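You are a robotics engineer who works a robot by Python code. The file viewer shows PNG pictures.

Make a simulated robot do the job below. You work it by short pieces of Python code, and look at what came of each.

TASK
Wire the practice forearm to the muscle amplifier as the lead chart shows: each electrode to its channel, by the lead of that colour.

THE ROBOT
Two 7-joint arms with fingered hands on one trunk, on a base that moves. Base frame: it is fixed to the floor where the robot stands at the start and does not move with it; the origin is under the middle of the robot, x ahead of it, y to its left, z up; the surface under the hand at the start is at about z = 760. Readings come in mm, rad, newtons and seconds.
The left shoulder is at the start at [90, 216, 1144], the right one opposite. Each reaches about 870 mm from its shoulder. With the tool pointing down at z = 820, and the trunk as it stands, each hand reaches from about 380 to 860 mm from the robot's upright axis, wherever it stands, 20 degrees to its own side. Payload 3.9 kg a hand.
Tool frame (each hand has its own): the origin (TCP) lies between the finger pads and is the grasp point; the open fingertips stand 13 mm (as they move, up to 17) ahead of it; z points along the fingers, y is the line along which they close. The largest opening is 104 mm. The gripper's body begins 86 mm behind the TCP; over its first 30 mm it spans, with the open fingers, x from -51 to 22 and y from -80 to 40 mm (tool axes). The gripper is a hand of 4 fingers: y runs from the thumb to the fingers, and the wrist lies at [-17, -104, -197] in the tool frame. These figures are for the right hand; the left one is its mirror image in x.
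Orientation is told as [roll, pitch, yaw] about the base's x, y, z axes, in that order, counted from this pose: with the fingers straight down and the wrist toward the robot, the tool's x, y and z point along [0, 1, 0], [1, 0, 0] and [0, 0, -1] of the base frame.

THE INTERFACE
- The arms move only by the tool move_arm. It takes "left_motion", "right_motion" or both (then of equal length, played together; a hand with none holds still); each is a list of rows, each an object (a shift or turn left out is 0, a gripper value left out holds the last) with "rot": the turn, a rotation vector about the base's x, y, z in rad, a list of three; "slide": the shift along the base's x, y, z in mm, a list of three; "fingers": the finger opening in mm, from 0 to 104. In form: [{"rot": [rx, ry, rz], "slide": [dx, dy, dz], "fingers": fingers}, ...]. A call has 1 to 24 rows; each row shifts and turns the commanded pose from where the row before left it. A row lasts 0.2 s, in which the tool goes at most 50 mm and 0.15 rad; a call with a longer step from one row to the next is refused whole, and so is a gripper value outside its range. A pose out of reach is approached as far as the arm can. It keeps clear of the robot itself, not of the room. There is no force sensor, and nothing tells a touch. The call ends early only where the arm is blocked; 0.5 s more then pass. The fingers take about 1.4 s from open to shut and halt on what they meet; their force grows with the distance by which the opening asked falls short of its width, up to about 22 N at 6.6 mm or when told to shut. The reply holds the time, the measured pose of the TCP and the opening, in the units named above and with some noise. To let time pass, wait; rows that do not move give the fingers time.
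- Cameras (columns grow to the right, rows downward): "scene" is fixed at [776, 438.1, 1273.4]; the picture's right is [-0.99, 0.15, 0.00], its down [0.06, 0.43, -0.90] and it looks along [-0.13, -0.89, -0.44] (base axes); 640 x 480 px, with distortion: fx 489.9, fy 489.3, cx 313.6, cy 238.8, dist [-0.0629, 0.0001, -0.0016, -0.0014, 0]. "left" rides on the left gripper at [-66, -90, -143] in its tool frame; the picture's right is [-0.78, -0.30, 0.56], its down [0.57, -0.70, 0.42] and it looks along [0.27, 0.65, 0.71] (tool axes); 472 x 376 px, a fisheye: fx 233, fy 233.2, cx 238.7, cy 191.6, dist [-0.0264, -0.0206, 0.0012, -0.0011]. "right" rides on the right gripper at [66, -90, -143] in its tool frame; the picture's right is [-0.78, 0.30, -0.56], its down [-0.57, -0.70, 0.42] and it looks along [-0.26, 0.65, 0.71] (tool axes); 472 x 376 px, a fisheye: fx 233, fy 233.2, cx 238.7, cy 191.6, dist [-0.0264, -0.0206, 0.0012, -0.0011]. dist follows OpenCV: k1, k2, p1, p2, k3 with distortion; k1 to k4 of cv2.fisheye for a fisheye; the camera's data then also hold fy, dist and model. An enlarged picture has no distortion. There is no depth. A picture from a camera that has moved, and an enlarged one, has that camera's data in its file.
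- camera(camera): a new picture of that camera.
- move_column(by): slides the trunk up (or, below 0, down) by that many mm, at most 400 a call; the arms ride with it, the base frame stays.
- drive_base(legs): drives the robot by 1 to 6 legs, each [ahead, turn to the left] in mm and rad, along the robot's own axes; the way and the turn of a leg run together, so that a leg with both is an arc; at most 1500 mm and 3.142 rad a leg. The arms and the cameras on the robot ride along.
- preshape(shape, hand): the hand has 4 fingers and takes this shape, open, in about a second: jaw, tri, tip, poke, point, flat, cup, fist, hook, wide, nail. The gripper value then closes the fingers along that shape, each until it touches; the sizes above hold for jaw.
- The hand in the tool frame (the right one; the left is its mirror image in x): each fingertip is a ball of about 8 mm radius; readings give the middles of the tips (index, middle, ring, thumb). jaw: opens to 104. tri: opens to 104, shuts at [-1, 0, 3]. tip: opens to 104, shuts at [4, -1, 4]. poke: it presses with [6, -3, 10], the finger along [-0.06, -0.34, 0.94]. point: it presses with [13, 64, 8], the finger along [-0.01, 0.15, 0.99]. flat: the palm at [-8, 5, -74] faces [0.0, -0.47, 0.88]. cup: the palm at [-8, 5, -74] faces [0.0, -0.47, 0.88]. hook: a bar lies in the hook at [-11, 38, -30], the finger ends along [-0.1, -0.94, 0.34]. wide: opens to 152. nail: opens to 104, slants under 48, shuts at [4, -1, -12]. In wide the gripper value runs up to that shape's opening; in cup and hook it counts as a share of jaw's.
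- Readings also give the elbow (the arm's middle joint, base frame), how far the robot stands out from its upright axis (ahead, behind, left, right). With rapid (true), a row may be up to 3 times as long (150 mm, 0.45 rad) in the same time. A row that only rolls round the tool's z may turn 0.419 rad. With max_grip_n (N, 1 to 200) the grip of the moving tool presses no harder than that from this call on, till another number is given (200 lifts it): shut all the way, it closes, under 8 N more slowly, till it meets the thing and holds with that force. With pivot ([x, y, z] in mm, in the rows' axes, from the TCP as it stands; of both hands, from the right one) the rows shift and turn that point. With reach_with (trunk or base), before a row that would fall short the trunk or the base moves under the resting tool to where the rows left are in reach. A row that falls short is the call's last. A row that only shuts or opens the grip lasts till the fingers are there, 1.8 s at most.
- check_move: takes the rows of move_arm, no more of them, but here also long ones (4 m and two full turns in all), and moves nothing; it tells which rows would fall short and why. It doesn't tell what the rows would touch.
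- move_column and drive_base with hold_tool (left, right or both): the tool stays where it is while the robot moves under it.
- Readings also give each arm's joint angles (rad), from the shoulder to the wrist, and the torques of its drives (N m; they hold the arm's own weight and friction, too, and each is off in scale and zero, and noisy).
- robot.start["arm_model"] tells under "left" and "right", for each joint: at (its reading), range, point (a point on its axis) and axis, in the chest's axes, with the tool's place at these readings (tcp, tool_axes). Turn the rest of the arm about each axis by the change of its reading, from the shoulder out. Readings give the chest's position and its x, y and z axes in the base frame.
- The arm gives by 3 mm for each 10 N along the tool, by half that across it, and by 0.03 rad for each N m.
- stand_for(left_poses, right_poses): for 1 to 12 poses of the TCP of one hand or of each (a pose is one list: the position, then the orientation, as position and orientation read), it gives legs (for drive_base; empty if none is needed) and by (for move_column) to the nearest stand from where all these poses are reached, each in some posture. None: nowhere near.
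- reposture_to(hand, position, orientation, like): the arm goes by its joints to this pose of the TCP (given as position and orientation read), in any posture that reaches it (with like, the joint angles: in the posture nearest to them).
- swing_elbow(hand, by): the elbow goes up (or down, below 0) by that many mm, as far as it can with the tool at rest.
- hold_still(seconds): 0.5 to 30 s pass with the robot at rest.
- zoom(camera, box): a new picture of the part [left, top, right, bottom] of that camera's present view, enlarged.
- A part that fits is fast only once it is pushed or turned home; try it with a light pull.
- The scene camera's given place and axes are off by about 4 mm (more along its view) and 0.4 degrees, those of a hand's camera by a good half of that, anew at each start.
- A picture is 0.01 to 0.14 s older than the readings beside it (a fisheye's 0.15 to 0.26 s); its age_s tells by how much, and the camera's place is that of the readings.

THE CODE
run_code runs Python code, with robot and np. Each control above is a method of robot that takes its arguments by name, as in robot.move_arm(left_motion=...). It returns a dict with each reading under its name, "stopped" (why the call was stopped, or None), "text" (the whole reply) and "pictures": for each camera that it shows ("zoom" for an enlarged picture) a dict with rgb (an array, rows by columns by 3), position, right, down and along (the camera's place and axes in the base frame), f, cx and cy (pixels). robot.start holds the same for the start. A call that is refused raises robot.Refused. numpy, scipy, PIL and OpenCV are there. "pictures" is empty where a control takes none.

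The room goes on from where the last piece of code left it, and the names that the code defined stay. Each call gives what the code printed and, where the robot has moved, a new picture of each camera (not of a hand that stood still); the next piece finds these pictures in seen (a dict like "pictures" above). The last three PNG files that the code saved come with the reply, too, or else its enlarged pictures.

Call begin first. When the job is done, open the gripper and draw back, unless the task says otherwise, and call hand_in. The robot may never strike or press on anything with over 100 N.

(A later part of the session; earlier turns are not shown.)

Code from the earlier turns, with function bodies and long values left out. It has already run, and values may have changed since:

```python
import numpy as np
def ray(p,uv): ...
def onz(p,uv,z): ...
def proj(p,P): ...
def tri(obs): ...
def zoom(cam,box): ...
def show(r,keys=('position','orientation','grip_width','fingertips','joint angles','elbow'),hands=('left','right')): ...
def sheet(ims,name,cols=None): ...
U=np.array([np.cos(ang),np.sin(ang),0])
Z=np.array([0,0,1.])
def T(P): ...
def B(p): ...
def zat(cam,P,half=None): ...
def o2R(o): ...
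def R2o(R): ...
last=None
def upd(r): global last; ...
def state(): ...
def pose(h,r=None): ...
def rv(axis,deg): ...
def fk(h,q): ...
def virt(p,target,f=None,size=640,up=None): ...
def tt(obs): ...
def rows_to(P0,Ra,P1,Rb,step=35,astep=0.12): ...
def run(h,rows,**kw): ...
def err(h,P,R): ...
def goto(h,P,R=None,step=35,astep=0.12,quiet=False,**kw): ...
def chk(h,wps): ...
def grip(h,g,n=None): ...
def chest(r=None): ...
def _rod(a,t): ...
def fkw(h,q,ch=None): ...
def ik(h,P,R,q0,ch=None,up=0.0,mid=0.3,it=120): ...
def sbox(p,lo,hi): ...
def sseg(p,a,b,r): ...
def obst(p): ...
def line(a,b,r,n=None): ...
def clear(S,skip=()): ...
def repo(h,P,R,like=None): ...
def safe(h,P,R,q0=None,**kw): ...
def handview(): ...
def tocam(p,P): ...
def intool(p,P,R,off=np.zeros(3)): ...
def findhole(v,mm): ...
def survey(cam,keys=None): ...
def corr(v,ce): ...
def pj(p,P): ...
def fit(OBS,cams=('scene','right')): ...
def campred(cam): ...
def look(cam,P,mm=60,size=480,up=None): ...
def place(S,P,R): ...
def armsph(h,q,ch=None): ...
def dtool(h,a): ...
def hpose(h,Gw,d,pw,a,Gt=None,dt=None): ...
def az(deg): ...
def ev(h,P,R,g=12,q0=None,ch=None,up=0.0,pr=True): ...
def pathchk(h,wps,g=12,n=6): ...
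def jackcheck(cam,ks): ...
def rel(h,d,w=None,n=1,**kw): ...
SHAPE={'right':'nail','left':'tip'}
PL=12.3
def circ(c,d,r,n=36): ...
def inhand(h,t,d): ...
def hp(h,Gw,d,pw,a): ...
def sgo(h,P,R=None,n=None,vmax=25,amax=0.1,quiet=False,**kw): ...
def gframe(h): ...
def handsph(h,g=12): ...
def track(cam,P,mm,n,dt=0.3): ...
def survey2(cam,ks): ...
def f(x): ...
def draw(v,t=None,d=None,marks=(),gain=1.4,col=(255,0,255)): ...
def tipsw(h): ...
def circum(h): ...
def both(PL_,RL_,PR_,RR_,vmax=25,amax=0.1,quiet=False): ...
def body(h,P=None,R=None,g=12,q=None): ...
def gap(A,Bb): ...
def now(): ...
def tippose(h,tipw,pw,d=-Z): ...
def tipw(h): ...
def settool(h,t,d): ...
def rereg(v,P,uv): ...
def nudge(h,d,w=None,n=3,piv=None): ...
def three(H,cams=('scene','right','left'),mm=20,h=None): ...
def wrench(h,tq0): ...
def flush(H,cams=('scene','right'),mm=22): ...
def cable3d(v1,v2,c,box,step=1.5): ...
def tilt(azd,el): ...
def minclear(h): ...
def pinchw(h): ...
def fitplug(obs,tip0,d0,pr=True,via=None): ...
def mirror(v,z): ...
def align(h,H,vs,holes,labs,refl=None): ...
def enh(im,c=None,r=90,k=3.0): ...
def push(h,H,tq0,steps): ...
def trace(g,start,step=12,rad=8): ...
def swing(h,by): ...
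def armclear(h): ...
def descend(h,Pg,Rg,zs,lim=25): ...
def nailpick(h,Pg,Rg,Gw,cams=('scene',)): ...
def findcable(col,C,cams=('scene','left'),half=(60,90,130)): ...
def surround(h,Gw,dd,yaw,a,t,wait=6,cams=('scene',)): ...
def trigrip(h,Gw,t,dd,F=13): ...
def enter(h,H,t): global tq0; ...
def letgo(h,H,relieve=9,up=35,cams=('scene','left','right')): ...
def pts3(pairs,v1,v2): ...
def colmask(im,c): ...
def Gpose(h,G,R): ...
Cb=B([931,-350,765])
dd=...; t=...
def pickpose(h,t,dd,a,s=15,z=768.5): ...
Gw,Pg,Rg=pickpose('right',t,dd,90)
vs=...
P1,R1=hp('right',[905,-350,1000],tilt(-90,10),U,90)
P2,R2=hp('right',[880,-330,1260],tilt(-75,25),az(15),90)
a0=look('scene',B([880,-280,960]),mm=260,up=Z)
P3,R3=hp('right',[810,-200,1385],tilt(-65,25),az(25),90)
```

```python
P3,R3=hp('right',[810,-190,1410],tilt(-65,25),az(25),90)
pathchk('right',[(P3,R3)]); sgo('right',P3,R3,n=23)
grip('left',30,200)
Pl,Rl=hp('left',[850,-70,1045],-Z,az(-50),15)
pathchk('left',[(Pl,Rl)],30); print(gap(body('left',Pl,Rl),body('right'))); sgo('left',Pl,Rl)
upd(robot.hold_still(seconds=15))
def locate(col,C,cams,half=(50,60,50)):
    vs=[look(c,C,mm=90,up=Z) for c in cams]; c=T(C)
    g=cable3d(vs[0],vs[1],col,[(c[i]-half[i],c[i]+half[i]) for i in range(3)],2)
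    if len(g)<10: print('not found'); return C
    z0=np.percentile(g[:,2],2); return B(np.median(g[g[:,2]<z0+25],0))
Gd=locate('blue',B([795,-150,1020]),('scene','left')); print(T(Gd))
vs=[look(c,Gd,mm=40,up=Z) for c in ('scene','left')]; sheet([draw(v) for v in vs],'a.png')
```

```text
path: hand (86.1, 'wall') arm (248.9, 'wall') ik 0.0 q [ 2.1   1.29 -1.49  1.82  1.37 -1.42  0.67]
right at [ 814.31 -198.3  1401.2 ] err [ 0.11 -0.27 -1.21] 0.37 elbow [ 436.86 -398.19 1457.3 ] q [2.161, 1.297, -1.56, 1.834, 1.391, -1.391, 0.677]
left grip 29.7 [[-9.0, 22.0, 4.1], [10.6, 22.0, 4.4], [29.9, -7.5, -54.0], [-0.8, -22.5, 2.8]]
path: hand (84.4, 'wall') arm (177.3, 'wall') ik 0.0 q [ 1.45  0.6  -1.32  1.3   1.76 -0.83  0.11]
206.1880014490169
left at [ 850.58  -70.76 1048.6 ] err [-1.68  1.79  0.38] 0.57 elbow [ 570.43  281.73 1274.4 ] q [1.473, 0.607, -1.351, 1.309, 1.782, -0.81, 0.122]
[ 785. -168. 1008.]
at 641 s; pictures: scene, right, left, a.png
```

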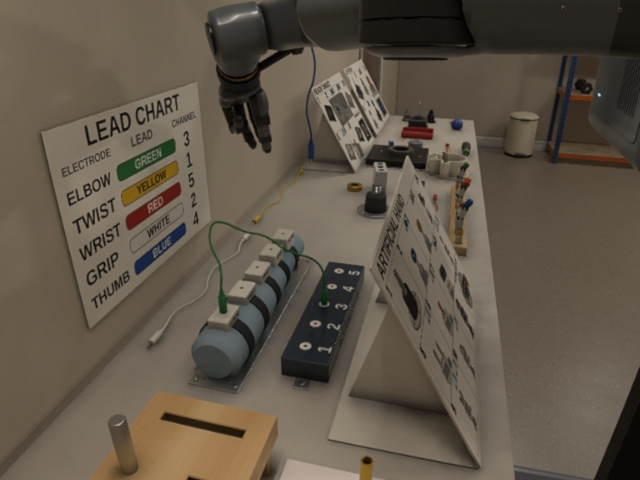

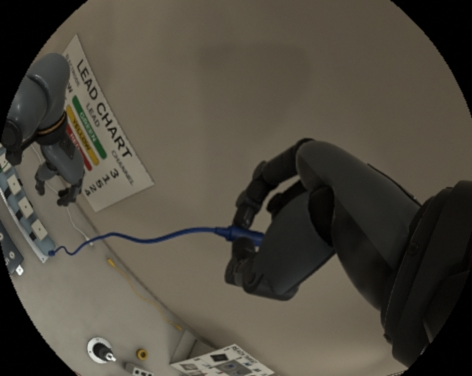

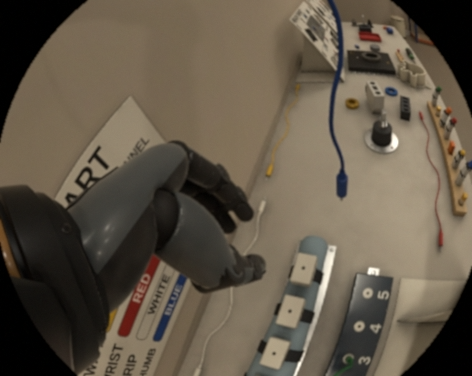

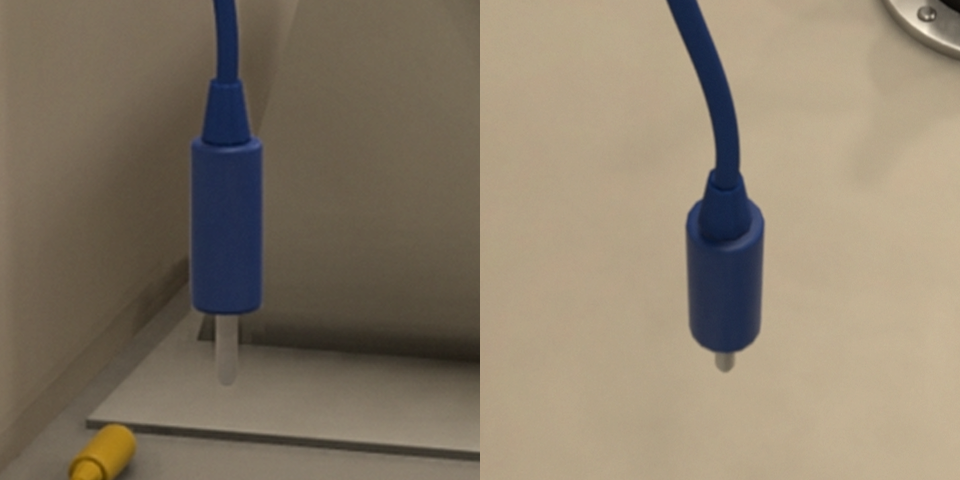

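```python
t,dd=fitplug([(vs[0],dict(tip=(227,375),face=(227,305),rear=(227,144),relief=(227,82))),(vs[1],dict(tip=(245,363),face=(245,328),rear=(245,224),relief=(246,181)))],Gd-Z*20,-Z)
Gw=t-dd*(PL+19)
vs=surround('left',Gw,dd,-50,12,t,wait=3)
```

```text
fit res [ 0.4 -0.1  0.3 -0.3  0.3  0.   0.3  0.3 -0.4  0.4 -0.3 -0.4 -0.2  0.1 -0.3  0.1] tip [ 783.36 -155.78  988.42] dir [-0.    0.02 -1.  ] 
path: hand (89.8, 'wall') arm (159.7, 'poster') ik 0.0 q [ 1.47  0.5  -1.41  1.49  1.42 -0.76  0.53]
left at [ 810.81 -130.56 1035.4 ] err [1.93 0.82 0.3 ] 0.5 elbow [ 575.63  256.04 1284.8 ] q [1.529, 0.527, -1.461, 1.407, 1.614, -0.735, 0.37]
left at [ 781.39 -153.57 1024.9 ] err [ 0.8  -1.99 -1.2 ] 0.34 elbow [ 576.84  250.56 1291.8 ] q [1.541, 0.506, -1.522, 1.492, 1.494, -0.679, 0.539]
left hand [(154.2, 'wall'), (157.6, 'poster')] arm [(160.9, 'poster'), (260.0, 'wall')]
right hand [(149.5, 'wall'), (416.6, 'poster')] arm [(318.6, 'wall'), (358.8, 'poster')]
between 187
at 647 s; pictures: scene, left, a.png
```

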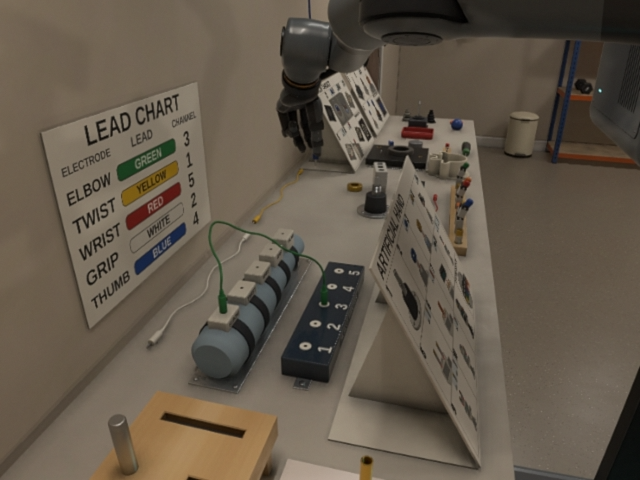

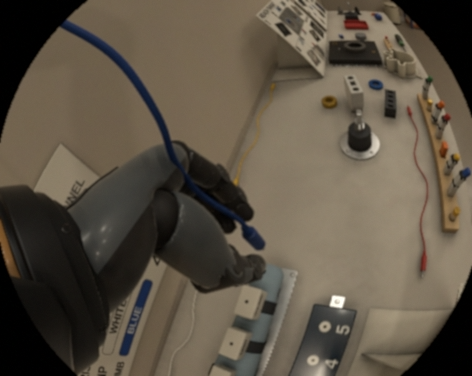

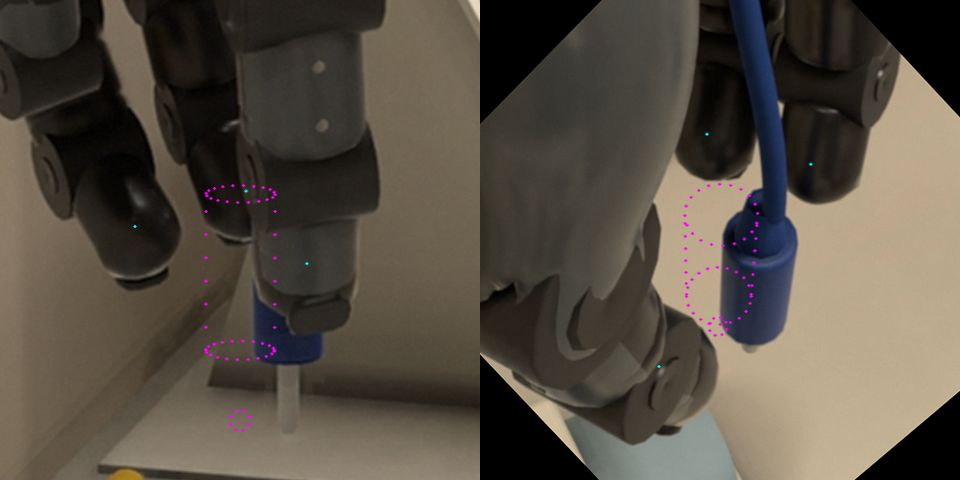

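```python
Pg,Rg=hpose('left',Gw,dd,az(-50),23); sgo('left',Pg,Rg,amax=0.04); upd(robot.hold_still(seconds=12))
vs=[look(c,Gw,mm=40,up=Z) for c in ('scene','left')]; upd(robot.hold_still(seconds=0.5)); vs2=[look(c,Gw,mm=40,up=Z) for c in ('scene','left')]
sheet([draw(v,t,dd,tipsw('left')) for v in vs+vs2],'a.png',2)
```

```text
left at [ 785.14 -156.4  1023.4 ] err [-2.37  1.33  0.31] 0.53 elbow [ 573.96  254.87 1263.3 ] q [1.447, 0.492, -1.398, 1.391, 1.709, -0.703, 0.347]
at 662 s; pictures: scene, left, a.png
```

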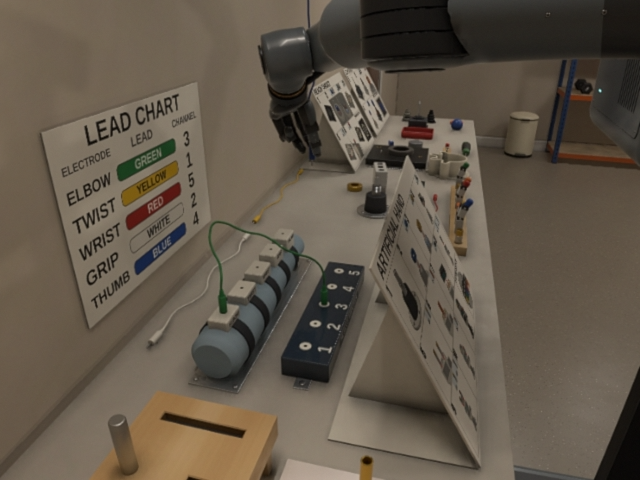

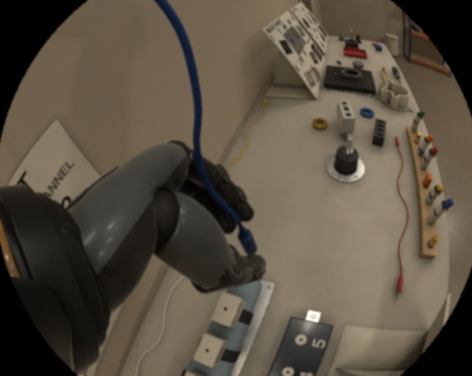

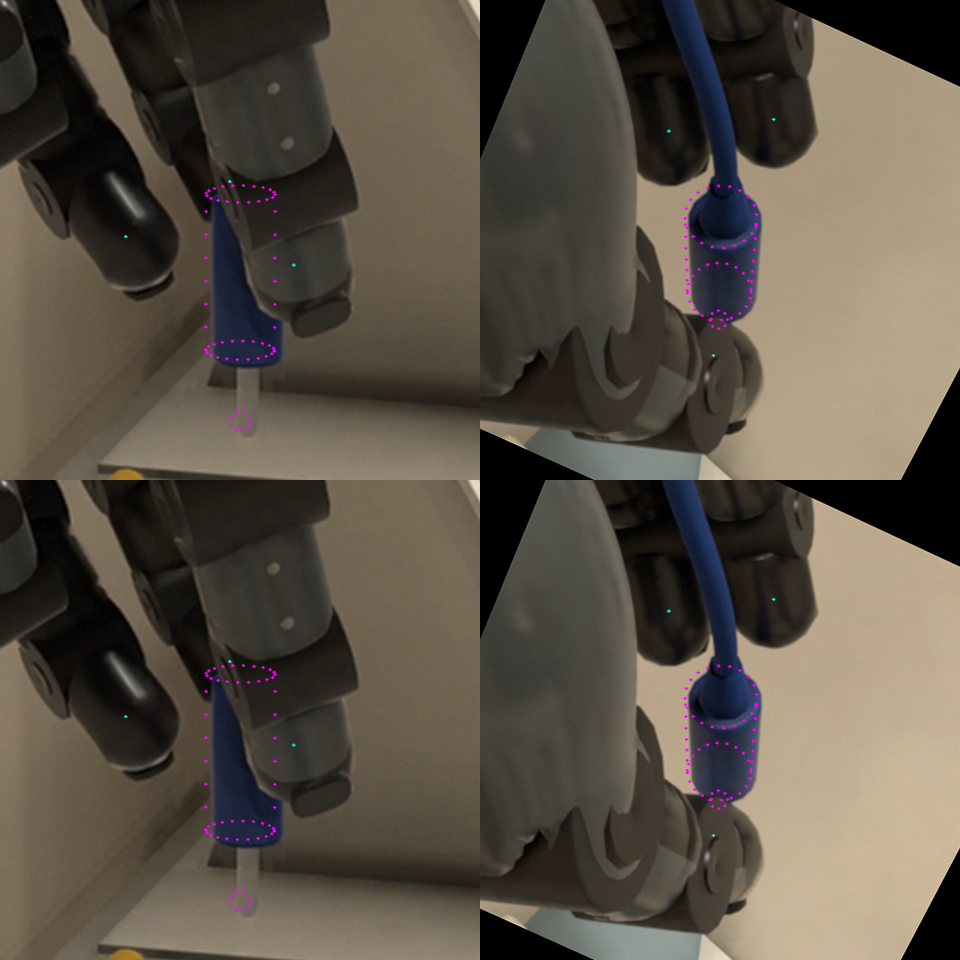

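```python
nudge('left',B([-2.8,1.0,-0.5]))
ims=trigrip('left',Gw,t,dd)
def swap_wps(v0=-110):
    L1=hp('left',[800,v0,1130],-Z,az(-50),5); L2=hp('left',[800,v0,1285],-Z,az(-50),0)
    R1_=hp('right',[790,v0-230,1240],tilt(-65,-10),az(25),90); R2_=hp('right',[770,v0-150,1080],tilt(-65,-55),az(25),90); R3_=hp('right',[756,v0-45,1025],tilt(-65,-80),az(25),90)
    return L1,L2,R1_,R2_,R3_
L1,L2,R1_,R2_,R3_=swap_wps()
pathchk('left',[L1,L2]); pathchk('right',[R1_,R2_,R3_])
print(gap(body('left',*L1),body('right',*R1_)),gap(body('left',*L2),body('right',*R2_)),gap(body('left',*L2),body('right',*R3_)))
r=chk('right',[R1_,R2_,R3_]); sheet(ims,'a.png')
```

```text
moved [-3.51  1.51 -1.  ] asked [-2.8  1.  -0.5]
left grip 4.5 [[-8.0, 9.1, 3.7], [11.0, 7.9, 3.8], [30.9, -6.0, -55.6], [0.0, -11.5, 3.0]]
left grip 2.0 [[-7.5, 10.2, 3.6], [10.3, 5.2, 3.7], [30.4, -4.9, -62.4], [0.3, -10.4, 1.3]]
[[-8.3, 9.8, 4.9], [11.4, 4.2, 2.1], [29.9, -4.1, -64.6], [-0.4, -10.6, 3.5]] (array([-0.08,  1.25]), np.float64(11.856268764472023), array([134.,  14., -92.]))
path: hand (144.3, 'wall') arm (186.6, 'poster') ik 0.0 q [ 1.85  0.67 -1.21  1.47  1.68 -1.15  0.39]
path: hand (115.8, 'poster') arm (212.5, 'poster') ik 0.0 q [ 0.72  1.2  -0.93  1.54  2.73 -0.83  0.07]
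175.2105182620671 209.18993398807254 206.5369015466949
every row is in reach
right fingertips at the last pose, as now bent (base frame): [[638.0, -444.0, 1026.0], [624.0, -492.0, 1018.0], [616.0, -502.0, 1002.0], [615.0, -446.0, 1025.0]]
at 668 s; pictures: scene, left, a.png
```

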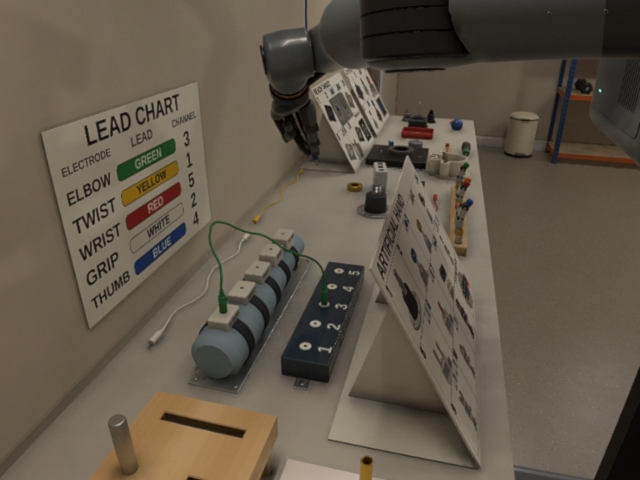

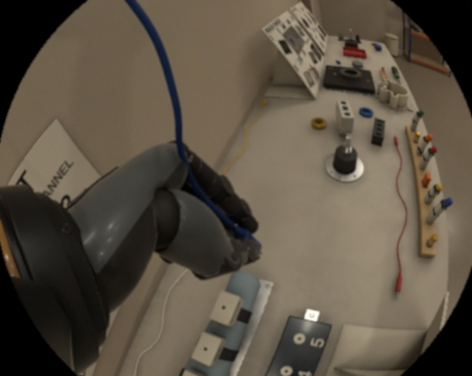

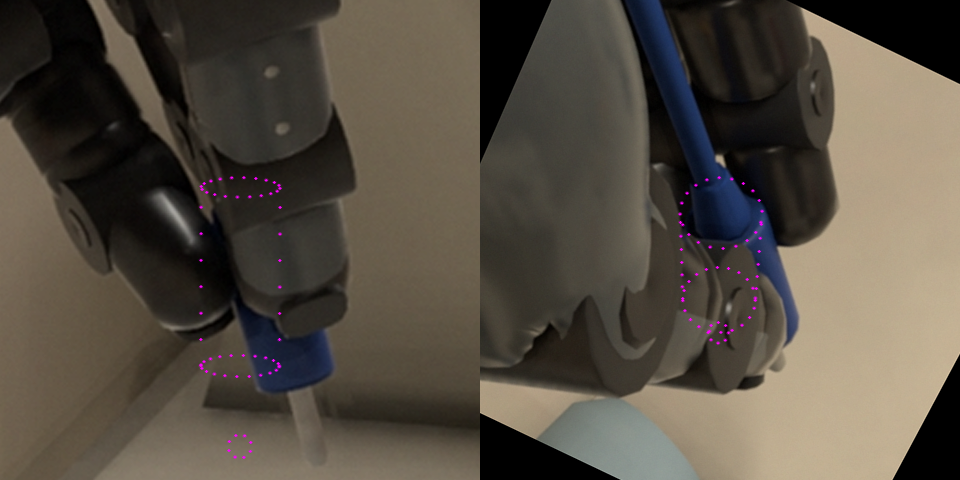

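```python
both(*L1,*R1_,vmax=18); a0=look('scene',B([790,-200,1130]),mm=220,up=Z)
both(*L2,*R2_,vmax=18); sgo('right',*R3_,vmax=12); state(); now()
a1=look('scene',B([780,-150,1130]),mm=180,up=Z); a2=look('right',B([770,-140,1150]),mm=130,up=Z)
sheet([a0,a1,a2],'a.png')
```

```text
left at [ 797.68 -109.68 1134.1 ] err [ 0.7   0.27 -0.21] 0.18 elbow [ 562.7   284.66 1347.3 ] q [1.676, 0.686, -1.428, 1.611, 1.569, -0.84, 0.487]
right at [ 790.24 -342.86 1224.6 ] err [1.01 1.08 1.67] 0.3 elbow [ 354.77 -480.24 1389.3 ] q [1.785, 1.737, -1.593, 1.859, 1.876, -0.97, 0.372]
left at [ 797.92 -109.25 1288.9 ] err [ 0.19 -0.38 -0.1 ] 0.41 elbow [ 544.85  267.62 1415.4 ] q [1.908, 0.688, -1.297, 1.473, 1.744, -1.094, 0.389]
right at [ 766.41 -252.28 1069.6 ] err [ 0.48 -0.14 -0.82] 0.3 elbow [ 412.92 -475.07 1331.  ] q [1.316, 1.518, -1.517, 1.595, 2.758, -0.829, -0.044]
right at [ 753.34 -143.96 1018.4 ] err [-2.13  0.15 -0.11] 0.1 elbow [ 420.71 -462.24 1198.3 ] q [0.689, 1.187, -0.876, 1.543, 2.679, -0.845, 0.098]
left hand [(152.1, 'wall'), (324.1, 'poster')] arm [(273.8, 'wall'), (313.7, 'poster')]
right hand [(117.8, 'poster'), (119.8, 'elec')] arm [(212.1, 'poster'), (221.5, 'wall')]
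between 205
at 680 s; pictures: scene, right, left, a.png
```

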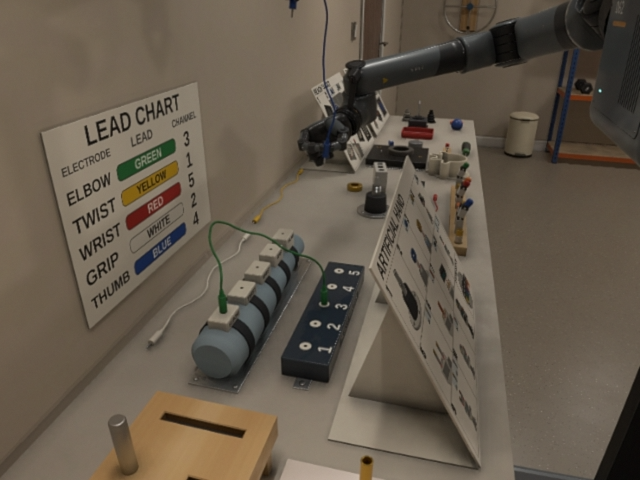

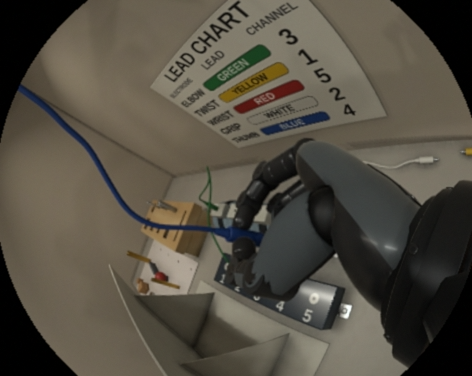

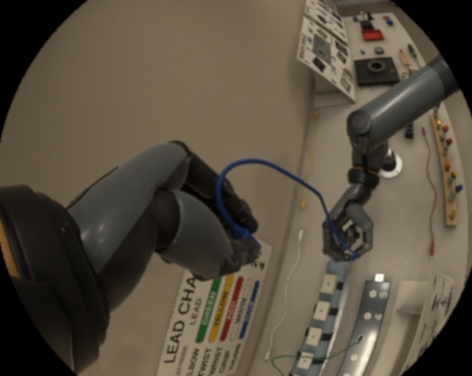

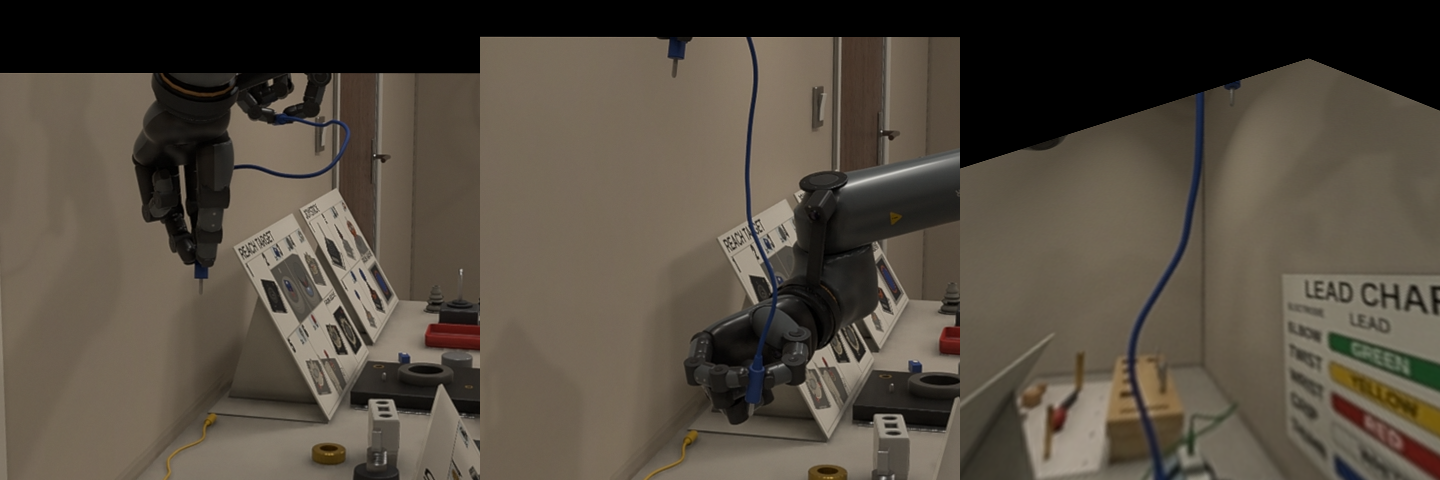

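```python
state()
print(T(pose('left')[0]),T(pose('right')[0]))
ims=[draw(look('scene',B([780,-130,1150]),mm=220,up=Z)),draw(look('scene',B([756,-155,1025]),mm=60,up=Z)),draw(look('right',B([756,-155,1025]),mm=50,up=Z))]
sheet(ims,'a.png')
```

```text
[ 797.92 -110.23 1287.6 ] [ 753.32 -144.19 1018.6 ]
at 681 s; pictures: scene, a.png
```

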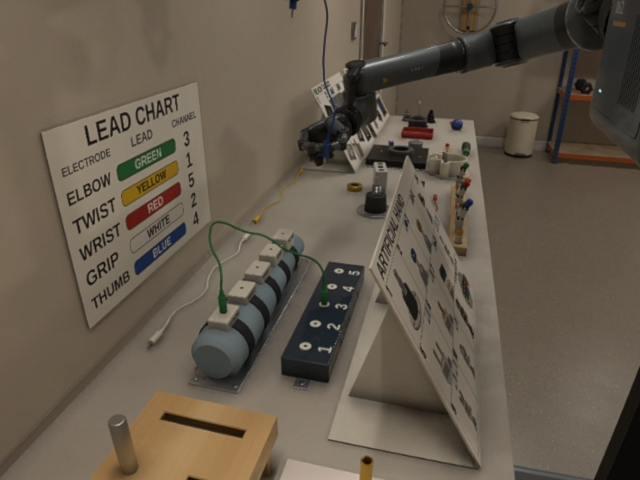

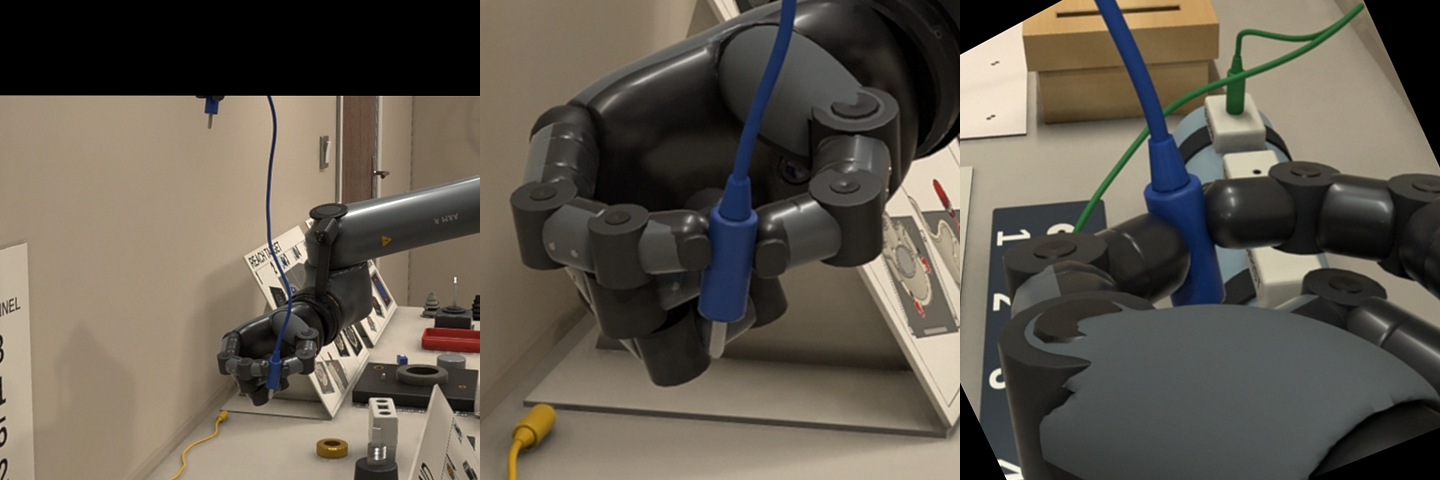

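```python
P,R=pose('right'); sgo('right',P-Z*6,vmax=8)
grip('right',45,200); upd(robot.hold_still(seconds=1))
P,R=pose('right'); G,p,z,xi=gframe('right'); print('z dir',T(R@z),'ring dir',T(R@xi))
ims=[draw(look('scene',B([765,-140,1030]),mm=70,up=Z))]
back=-(R@z); back[2]=0; back/=np.linalg.norm(back)
pathchk('right',[(P+back*80,R)],45)
sgo('right',P+back*80,vmax=12)
ims+=[draw(look('scene',B([765,-140,1030]),mm=120,up=Z)),draw(look('right',B([765,-140,1030]),mm=100,up=Z))]
sheet(ims,'a.png')
```

```text
right at [ 752.02 -143.45 1011.8 ] err [ 1.31 -0.74  0.8 ] 0.15 elbow [ 418.36 -461.63 1182.5 ] q [0.62, 1.147, -0.787, 1.545, 2.592, -0.86, 0.14]
right grip 44.6 [[9.2, 29.4, -10.4], [-11.2, -4.6, -45.6], [-30.0, -7.8, -54.3], [0.2, -31.5, -13.2]]
z dir [-0.41  0.89 -0.18] ring dir [-0.08  0.16  0.98]
path: hand (111.6, 'poster') arm (193.5, 'wall') ik 0.0 q [ 0.56  0.99 -0.5   1.26  2.38 -1.17  0.17]
right at [ 784.75 -215.79 1012.1 ] err [ 0.9  -0.35 -0.1 ] 0.08 elbow [ 430.15 -446.71 1162.7 ] q [0.609, 1.04, -0.609, 1.25, 2.48, -1.138, 0.131]
at 688 s; pictures: scene, right, a.png
```

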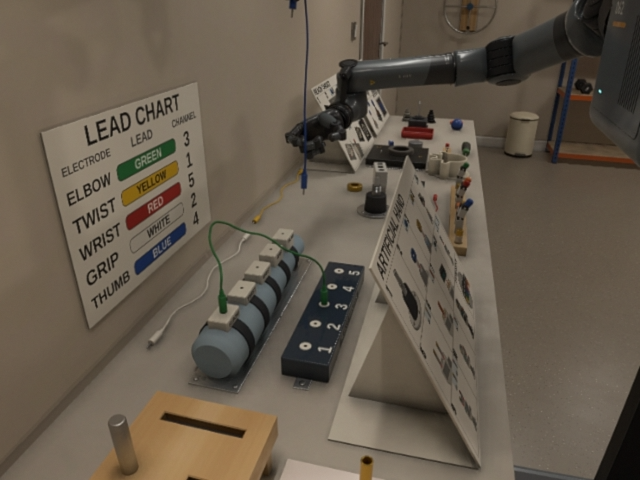

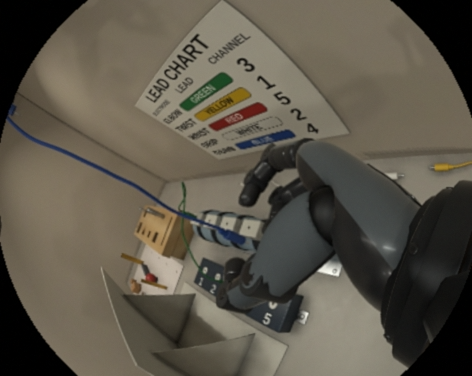

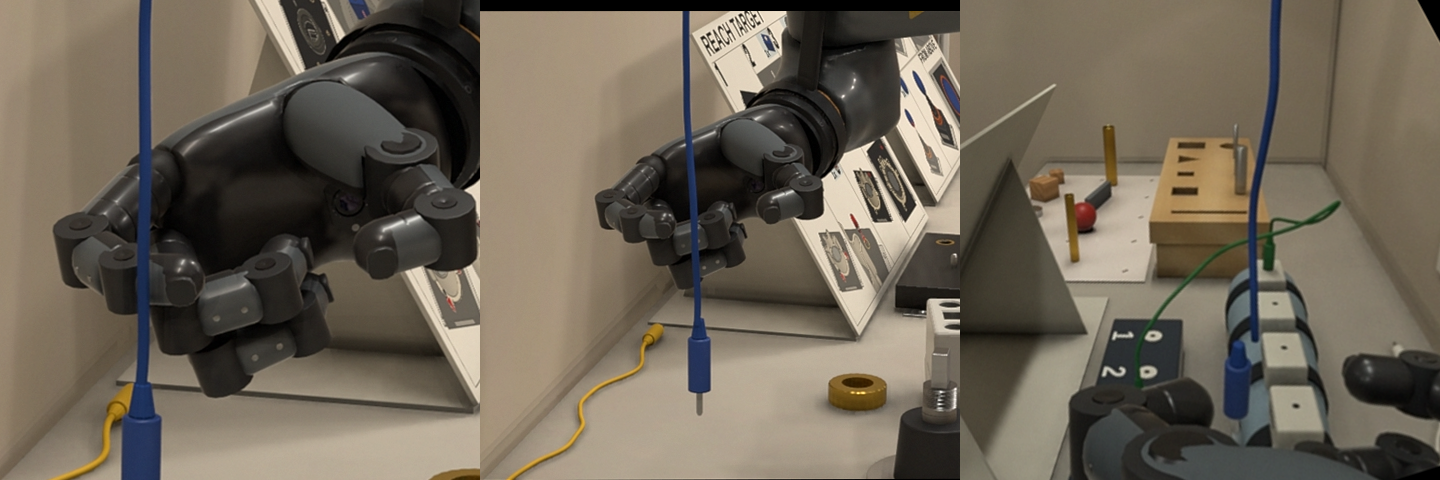

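```python
upd(robot.preshape(shape='tri',hand='right')); SHAPE['right']='tri'; grip('right',30,200)
S1=hp('right',[865,-220,1015],-Z,az(60),15)
S0=(pose('right')[0]+B([20,-40,20])-B([0,0,0]),pose('right')[1])
w,e=pathchk('right',[S0,S1],30)
print(gap(body('left'),body('right',*S1)))
chk('right',[S0,S1]);
```

```text
right grip 29.6 [[8.4, 23.4, 4.3], [-11.2, 23.6, 4.4], [-30.0, -7.8, -54.3], [-0.8, -24.0, 3.5]]
path: hand (66.7, 'wall') arm (103.4, 'wall') ik 0.0 q [ 1.    0.8  -0.63  1.08  1.71 -1.4  -0.66]
117.61233241938405
every row is in reach
right fingertips at the last pose, as now bent (base frame): [[715.0, -530.0, 1018.0], [727.0, -546.0, 1013.0], [722.0, -590.0, 1064.0], [682.0, -565.0, 1017.0]]
at 696 s; pictures: scene, right
```

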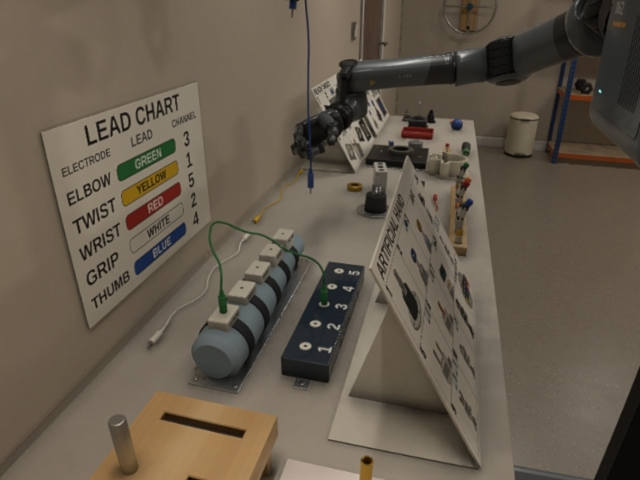

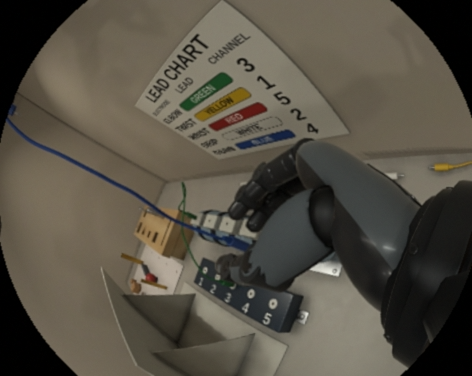

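```python
sgo('right',*S0); sgo('right',*S1); upd(robot.hold_still(seconds=15)); now()
C=locate('blue',B([790,-130,990]),('scene','right')); print(T(C))
vs=[look(c,C,mm=40,up=Z) for c in ('scene','right')]
sheet([draw(v) for v in vs],'a.png')
```

```text
right at [ 805.1  -255.78 1033.  ] err [-0.38  0.31 -1.  ] 0.41 elbow [ 446.47 -437.12 1169.  ] q [0.695, 1.014, -0.579, 1.063, 2.457, -1.286, 0.131]
right at [ 865.75 -221.31 1017.6 ] err [-1.65  0.1   1.38] 0.31 elbow [ 521.17 -376.25 1219.5 ] q [1.068, 0.857, -0.798, 1.056, 1.859, -1.328, -0.691]
left hand [(152.1, 'wall'), (324.0, 'poster')] arm [(274.5, 'wall'), (314.3, 'poster')]
right hand [(64.7, 'wall'), (173.0, 'elec')] arm [(106.1, 'wall'), (245.2, 'poster')]
between 119
[ 784. -136.  960.]
at 722 s; pictures: scene, right, a.png
```

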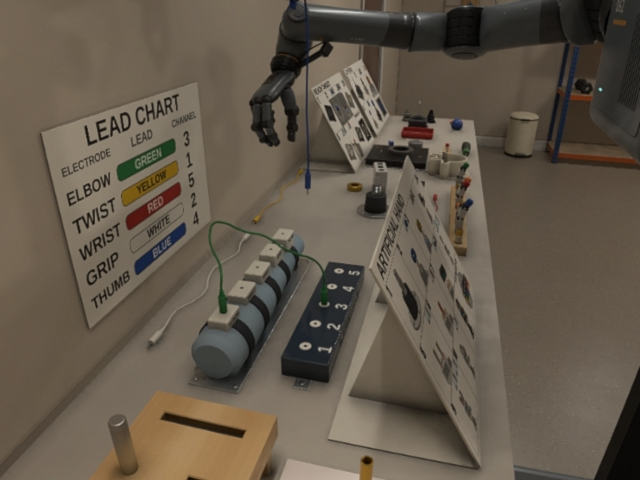

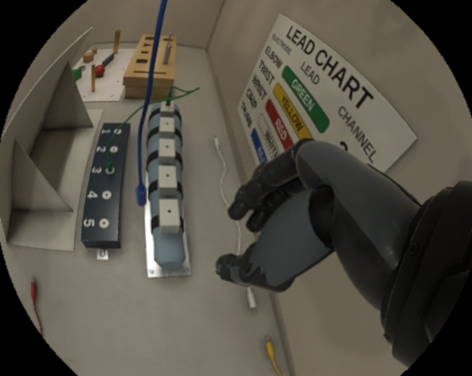

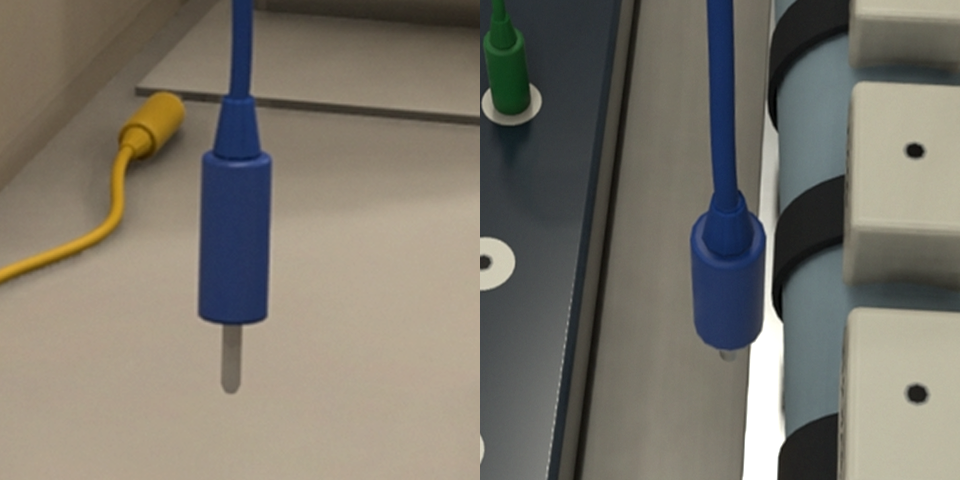

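```python
t,dd=fitplug([(vs[0],{'tip':(231,384),'face':(233,317),'rear':(237,158),'relief':(238,98)}),(vs[1],{'tip':(247,352),'rear':(249,238),'relief':(248,203)})],C-Z*25,-Z)
Gw=t-dd*(PL+19)
vs=surround('right',Gw,dd,60,22,t)
```

```text
fit res [ 0.6  0.   0.3 -0.3  0.2  0.2  0.2  0.4  0.7 -0.2  0.2 -0.1  0.3  0. ] tip [ 786.35 -140.7   932.31] dir [ 0.    0.07 -1.  ] 
path: hand (71.0, 'wall') arm (109.7, 'wall') ik 0.0 q [ 0.81  0.9  -0.75  1.44  1.87 -1.18 -0.49]
right at [ 819.09 -162.75  980.1 ] err [ 1.82 -0.9  -0.69] 0.3 elbow [ 503.28 -388.72 1185.8 ] q [0.923, 0.85, -0.771, 1.236, 1.916, -1.248, -0.59]
right at [ 786.82 -145.06  967.  ] err [-1.02  0.57  0.41] 0.33 elbow [ 482.29 -407.8  1180.2 ] q [0.843, 0.927, -0.798, 1.438, 1.918, -1.15, -0.513]
left hand [(152.1, 'wall'), (324.0, 'poster')] arm [(275.6, 'wall'), (314.7, 'poster')]
right hand [(97.6, 'elec'), (109.6, 'arm')] arm [(174.2, 'wall'), (189.3, 'poster')]
between 107
at 731 s; pictures: scene, right, a.png
```

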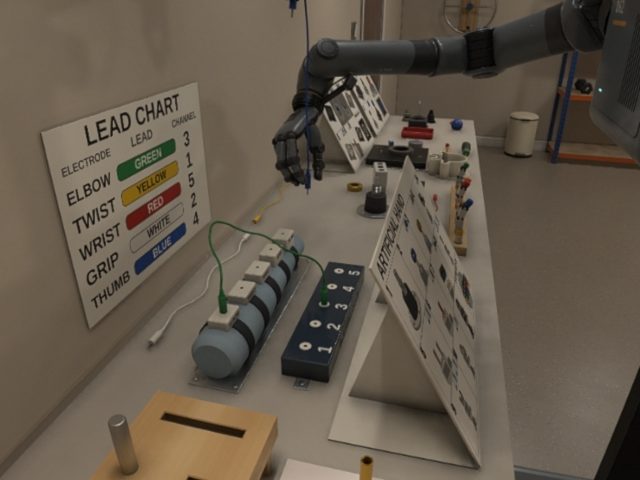

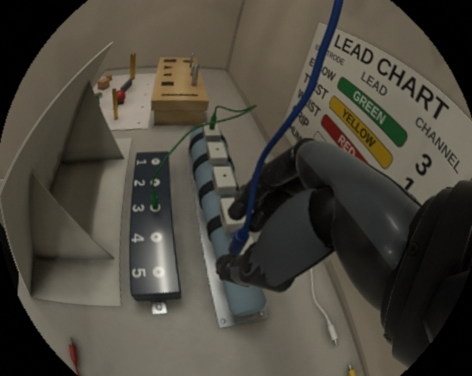

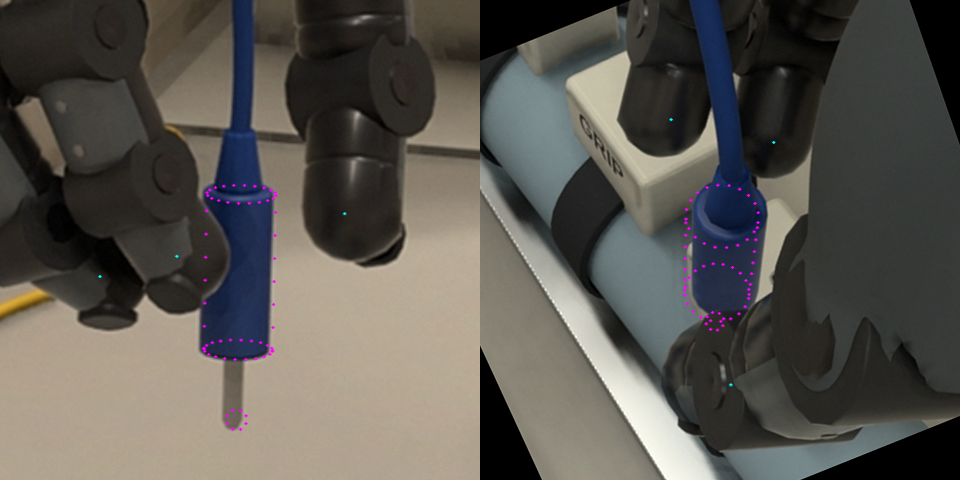

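```python
t,dd=fitplug([(vs[0],{'tip':(232,420),'face':(235,353),'rear':(239,194),'relief':(240,133)}),(vs[1],{'rear':(251,208),'relief':(254,172),'axis':[(244,290)]})],t,dd)
Gw=t-dd*(PL+19); P,R=pose('right'); G=P+R@gframe('right')[0]; e=Gw-G; print('plug in tool',R.T@e)
xi=R@gframe('right')[3]
nudge('right',e-xi*0.6)
upd(robot.hold_still(seconds=2))
ims=trigrip('right',Gw,t,dd); sheet(ims,'a.png')
```

```text
fit res [ 0.  -0.2 -0.3 -0.5 -0.6 -0.  -0.6  0.3 -0.3  0.4 -0.3  0.6  0.3] tip [ 787.13 -141.02  932.21] dir [-0.01  0.05 -1.  ] 
plug in tool [ 0.21  0.46 -0.12]
moved [0. 0. 0.] asked [ 0.58  0.2  -0.02]
right grip 2.3 [[7.8, 2.5, 2.7], [-10.8, 10.3, 4.1], [-30.2, -7.2, -59.5], [0.6, -9.0, 2.1]]
right grip 1.4 [[7.7, 2.6, 2.9], [-10.8, 10.3, 4.1], [-29.8, -5.7, -61.8], [1.1, -10.3, 2.0]]
[[7.3, -1.2, 1.7], [-9.8, 11.1, 4.9], [-29.3, -5.3, -64.2], [1.5, -7.5, 1.6]] (array([-3.02,  2.48]), np.float64(10.961285721522549), array([-20., 128., -66.]))
at 740 s; pictures: scene, right, a.png
```

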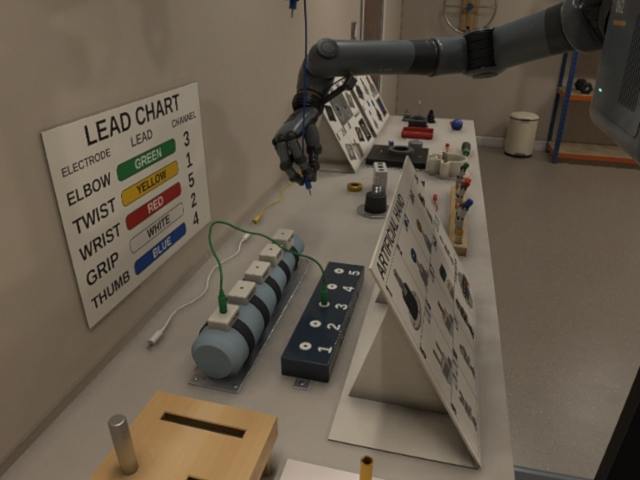

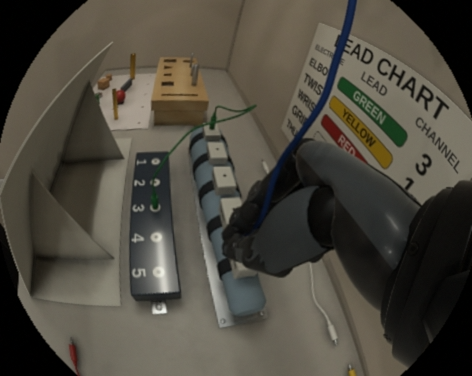

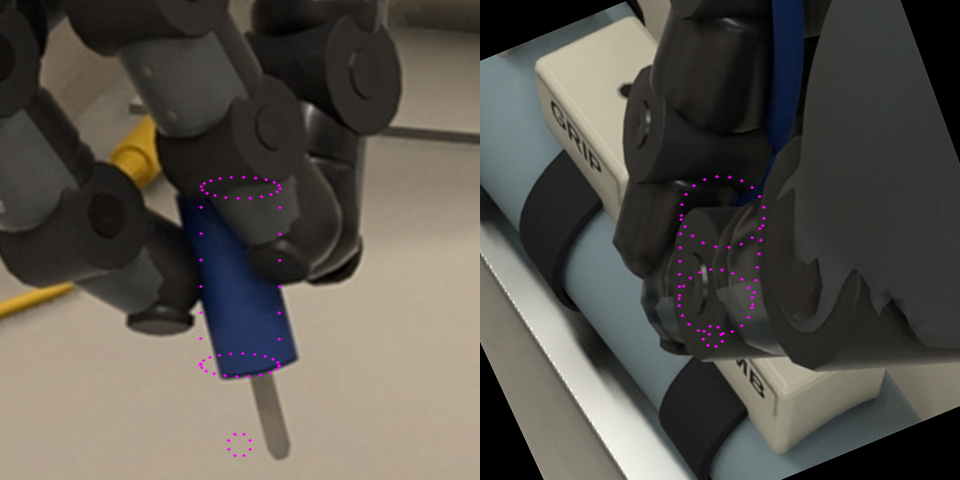

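```python
upd(robot.hold_still(seconds=1))
for h in ('left','right'): print(h,last[h+'_fingertips'],circum(h),last[h+'_grip_width'])
ims=[draw(look(c,Gw,mm=35,up=Z)) for c in ('scene','left','right')]
sheet(ims,'a.png')
```

```text
left [[-8.9, 11.1, 5.0], [11.5, 3.1, 1.8], [30.6, -3.7, -64.8], [1.0, -10.1, 2.3]] (array([-0.69,  2.02]), np.float64(12.239105386551506), array([132.,   5., -82.])) 1.3
right [[7.3, -1.2, 1.7], [-9.8, 11.1, 4.9], [-29.3, -5.3, -64.2], [1.5, -7.5, 1.6]] (array([-3.02,  2.48]), np.float64(10.961285721522549), array([-20., 128., -66.])) 0.0
at 741 s; pictures: scene, a.png
```

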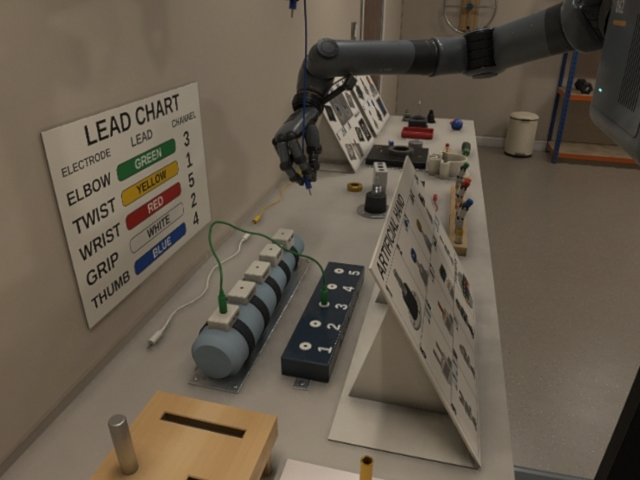

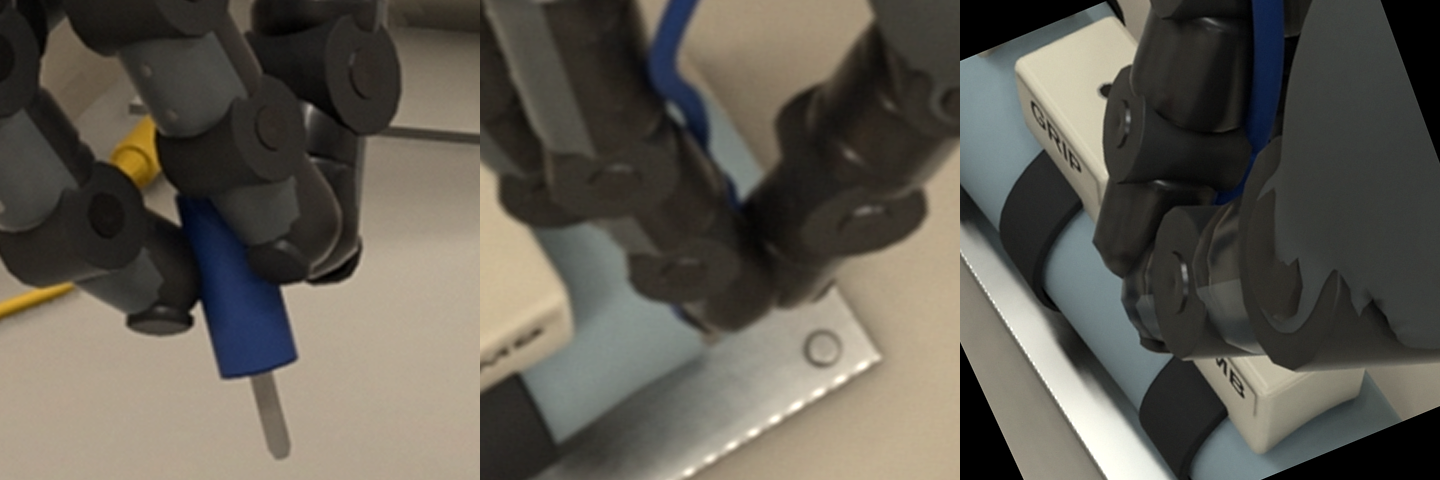

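```python
grip('right',30,200); P,R=pose('right'); xi=R@gframe('right')[3]
nudge('right',-xi*2.8); upd(robot.hold_still(seconds=12))
vs=[look(c,Gw,mm=40,up=Z) for c in ('scene','right')]
sheet([draw(v,t,dd,tipsw('right')) for v in vs],'a.png')
```

```text
right grip 29.8 [[8.4, 23.4, 3.9], [-10.3, 23.0, 4.1], [-30.0, -7.5, -54.9], [0.0, -24.5, 3.2]]
moved [ 1.29 -0.2  -2.  ] asked [ 2.25 -1.22 -1.13]
at 756 s; pictures: scene, right, a.png
```

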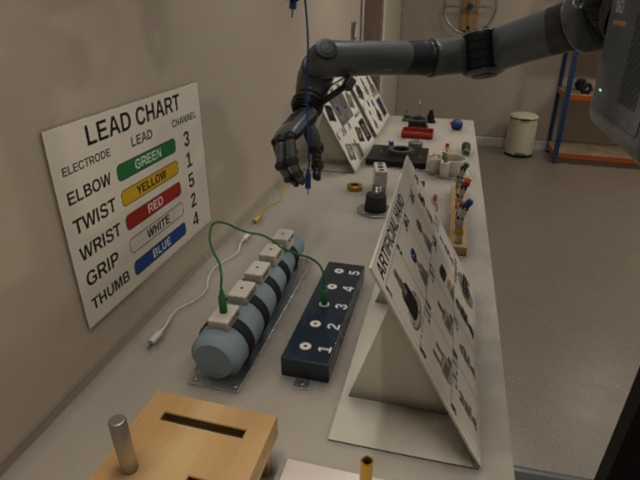

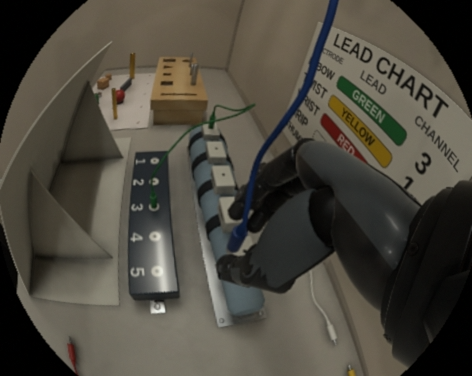

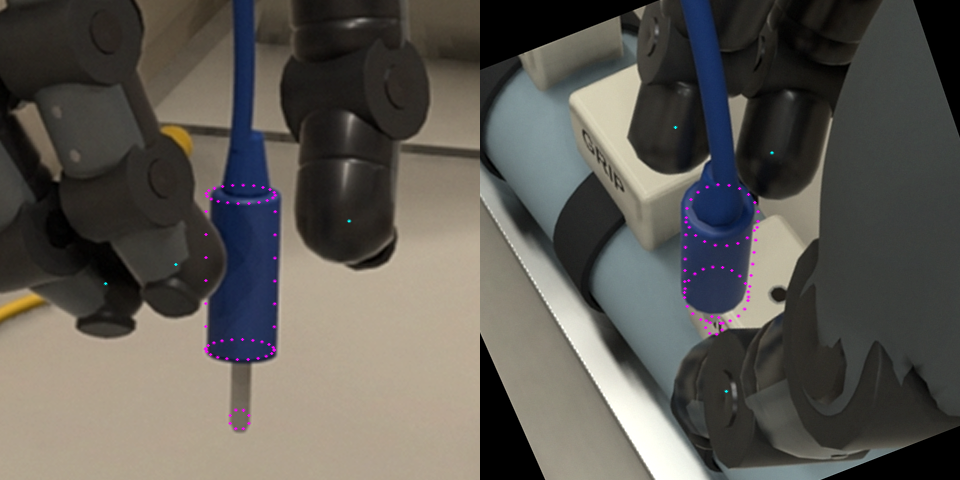

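```python
upd(robot.hold_still(seconds=12))
vs=[look(c,Gw,mm=40,up=Z) for c in ('scene','right')]
pre=[draw(v,t,dd,tipsw('right')) for v in vs]
P,R=pose('right'); print('plug in tool',R.T@(Gw-P))
ims=trigrip('right',Gw,t,dd); sheet(pre+ims,'a.png',2)
```

```text
plug in tool [0.94 1.61 2.31]
right grip 3.4 [[8.1, 8.6, 4.2], [-11.6, 7.8, 4.1], [-30.1, -7.3, -58.9], [0.1, -10.9, 2.7]]
right grip 4.2 [[8.1, 8.6, 4.2], [-10.7, 7.6, 3.2], [-29.9, -5.2, -63.4], [-0.4, -11.0, 2.0]]
[[6.8, 8.9, 3.9], [-10.7, 7.6, 3.2], [-29.5, -4.0, -63.5], [-0.4, -11.0, 2.0]] (array([-1.38,  0.61]), np.float64(11.649407285599217), array([ 45., 143., -85.]))
at 774 s; pictures: scene, right, a.png
```

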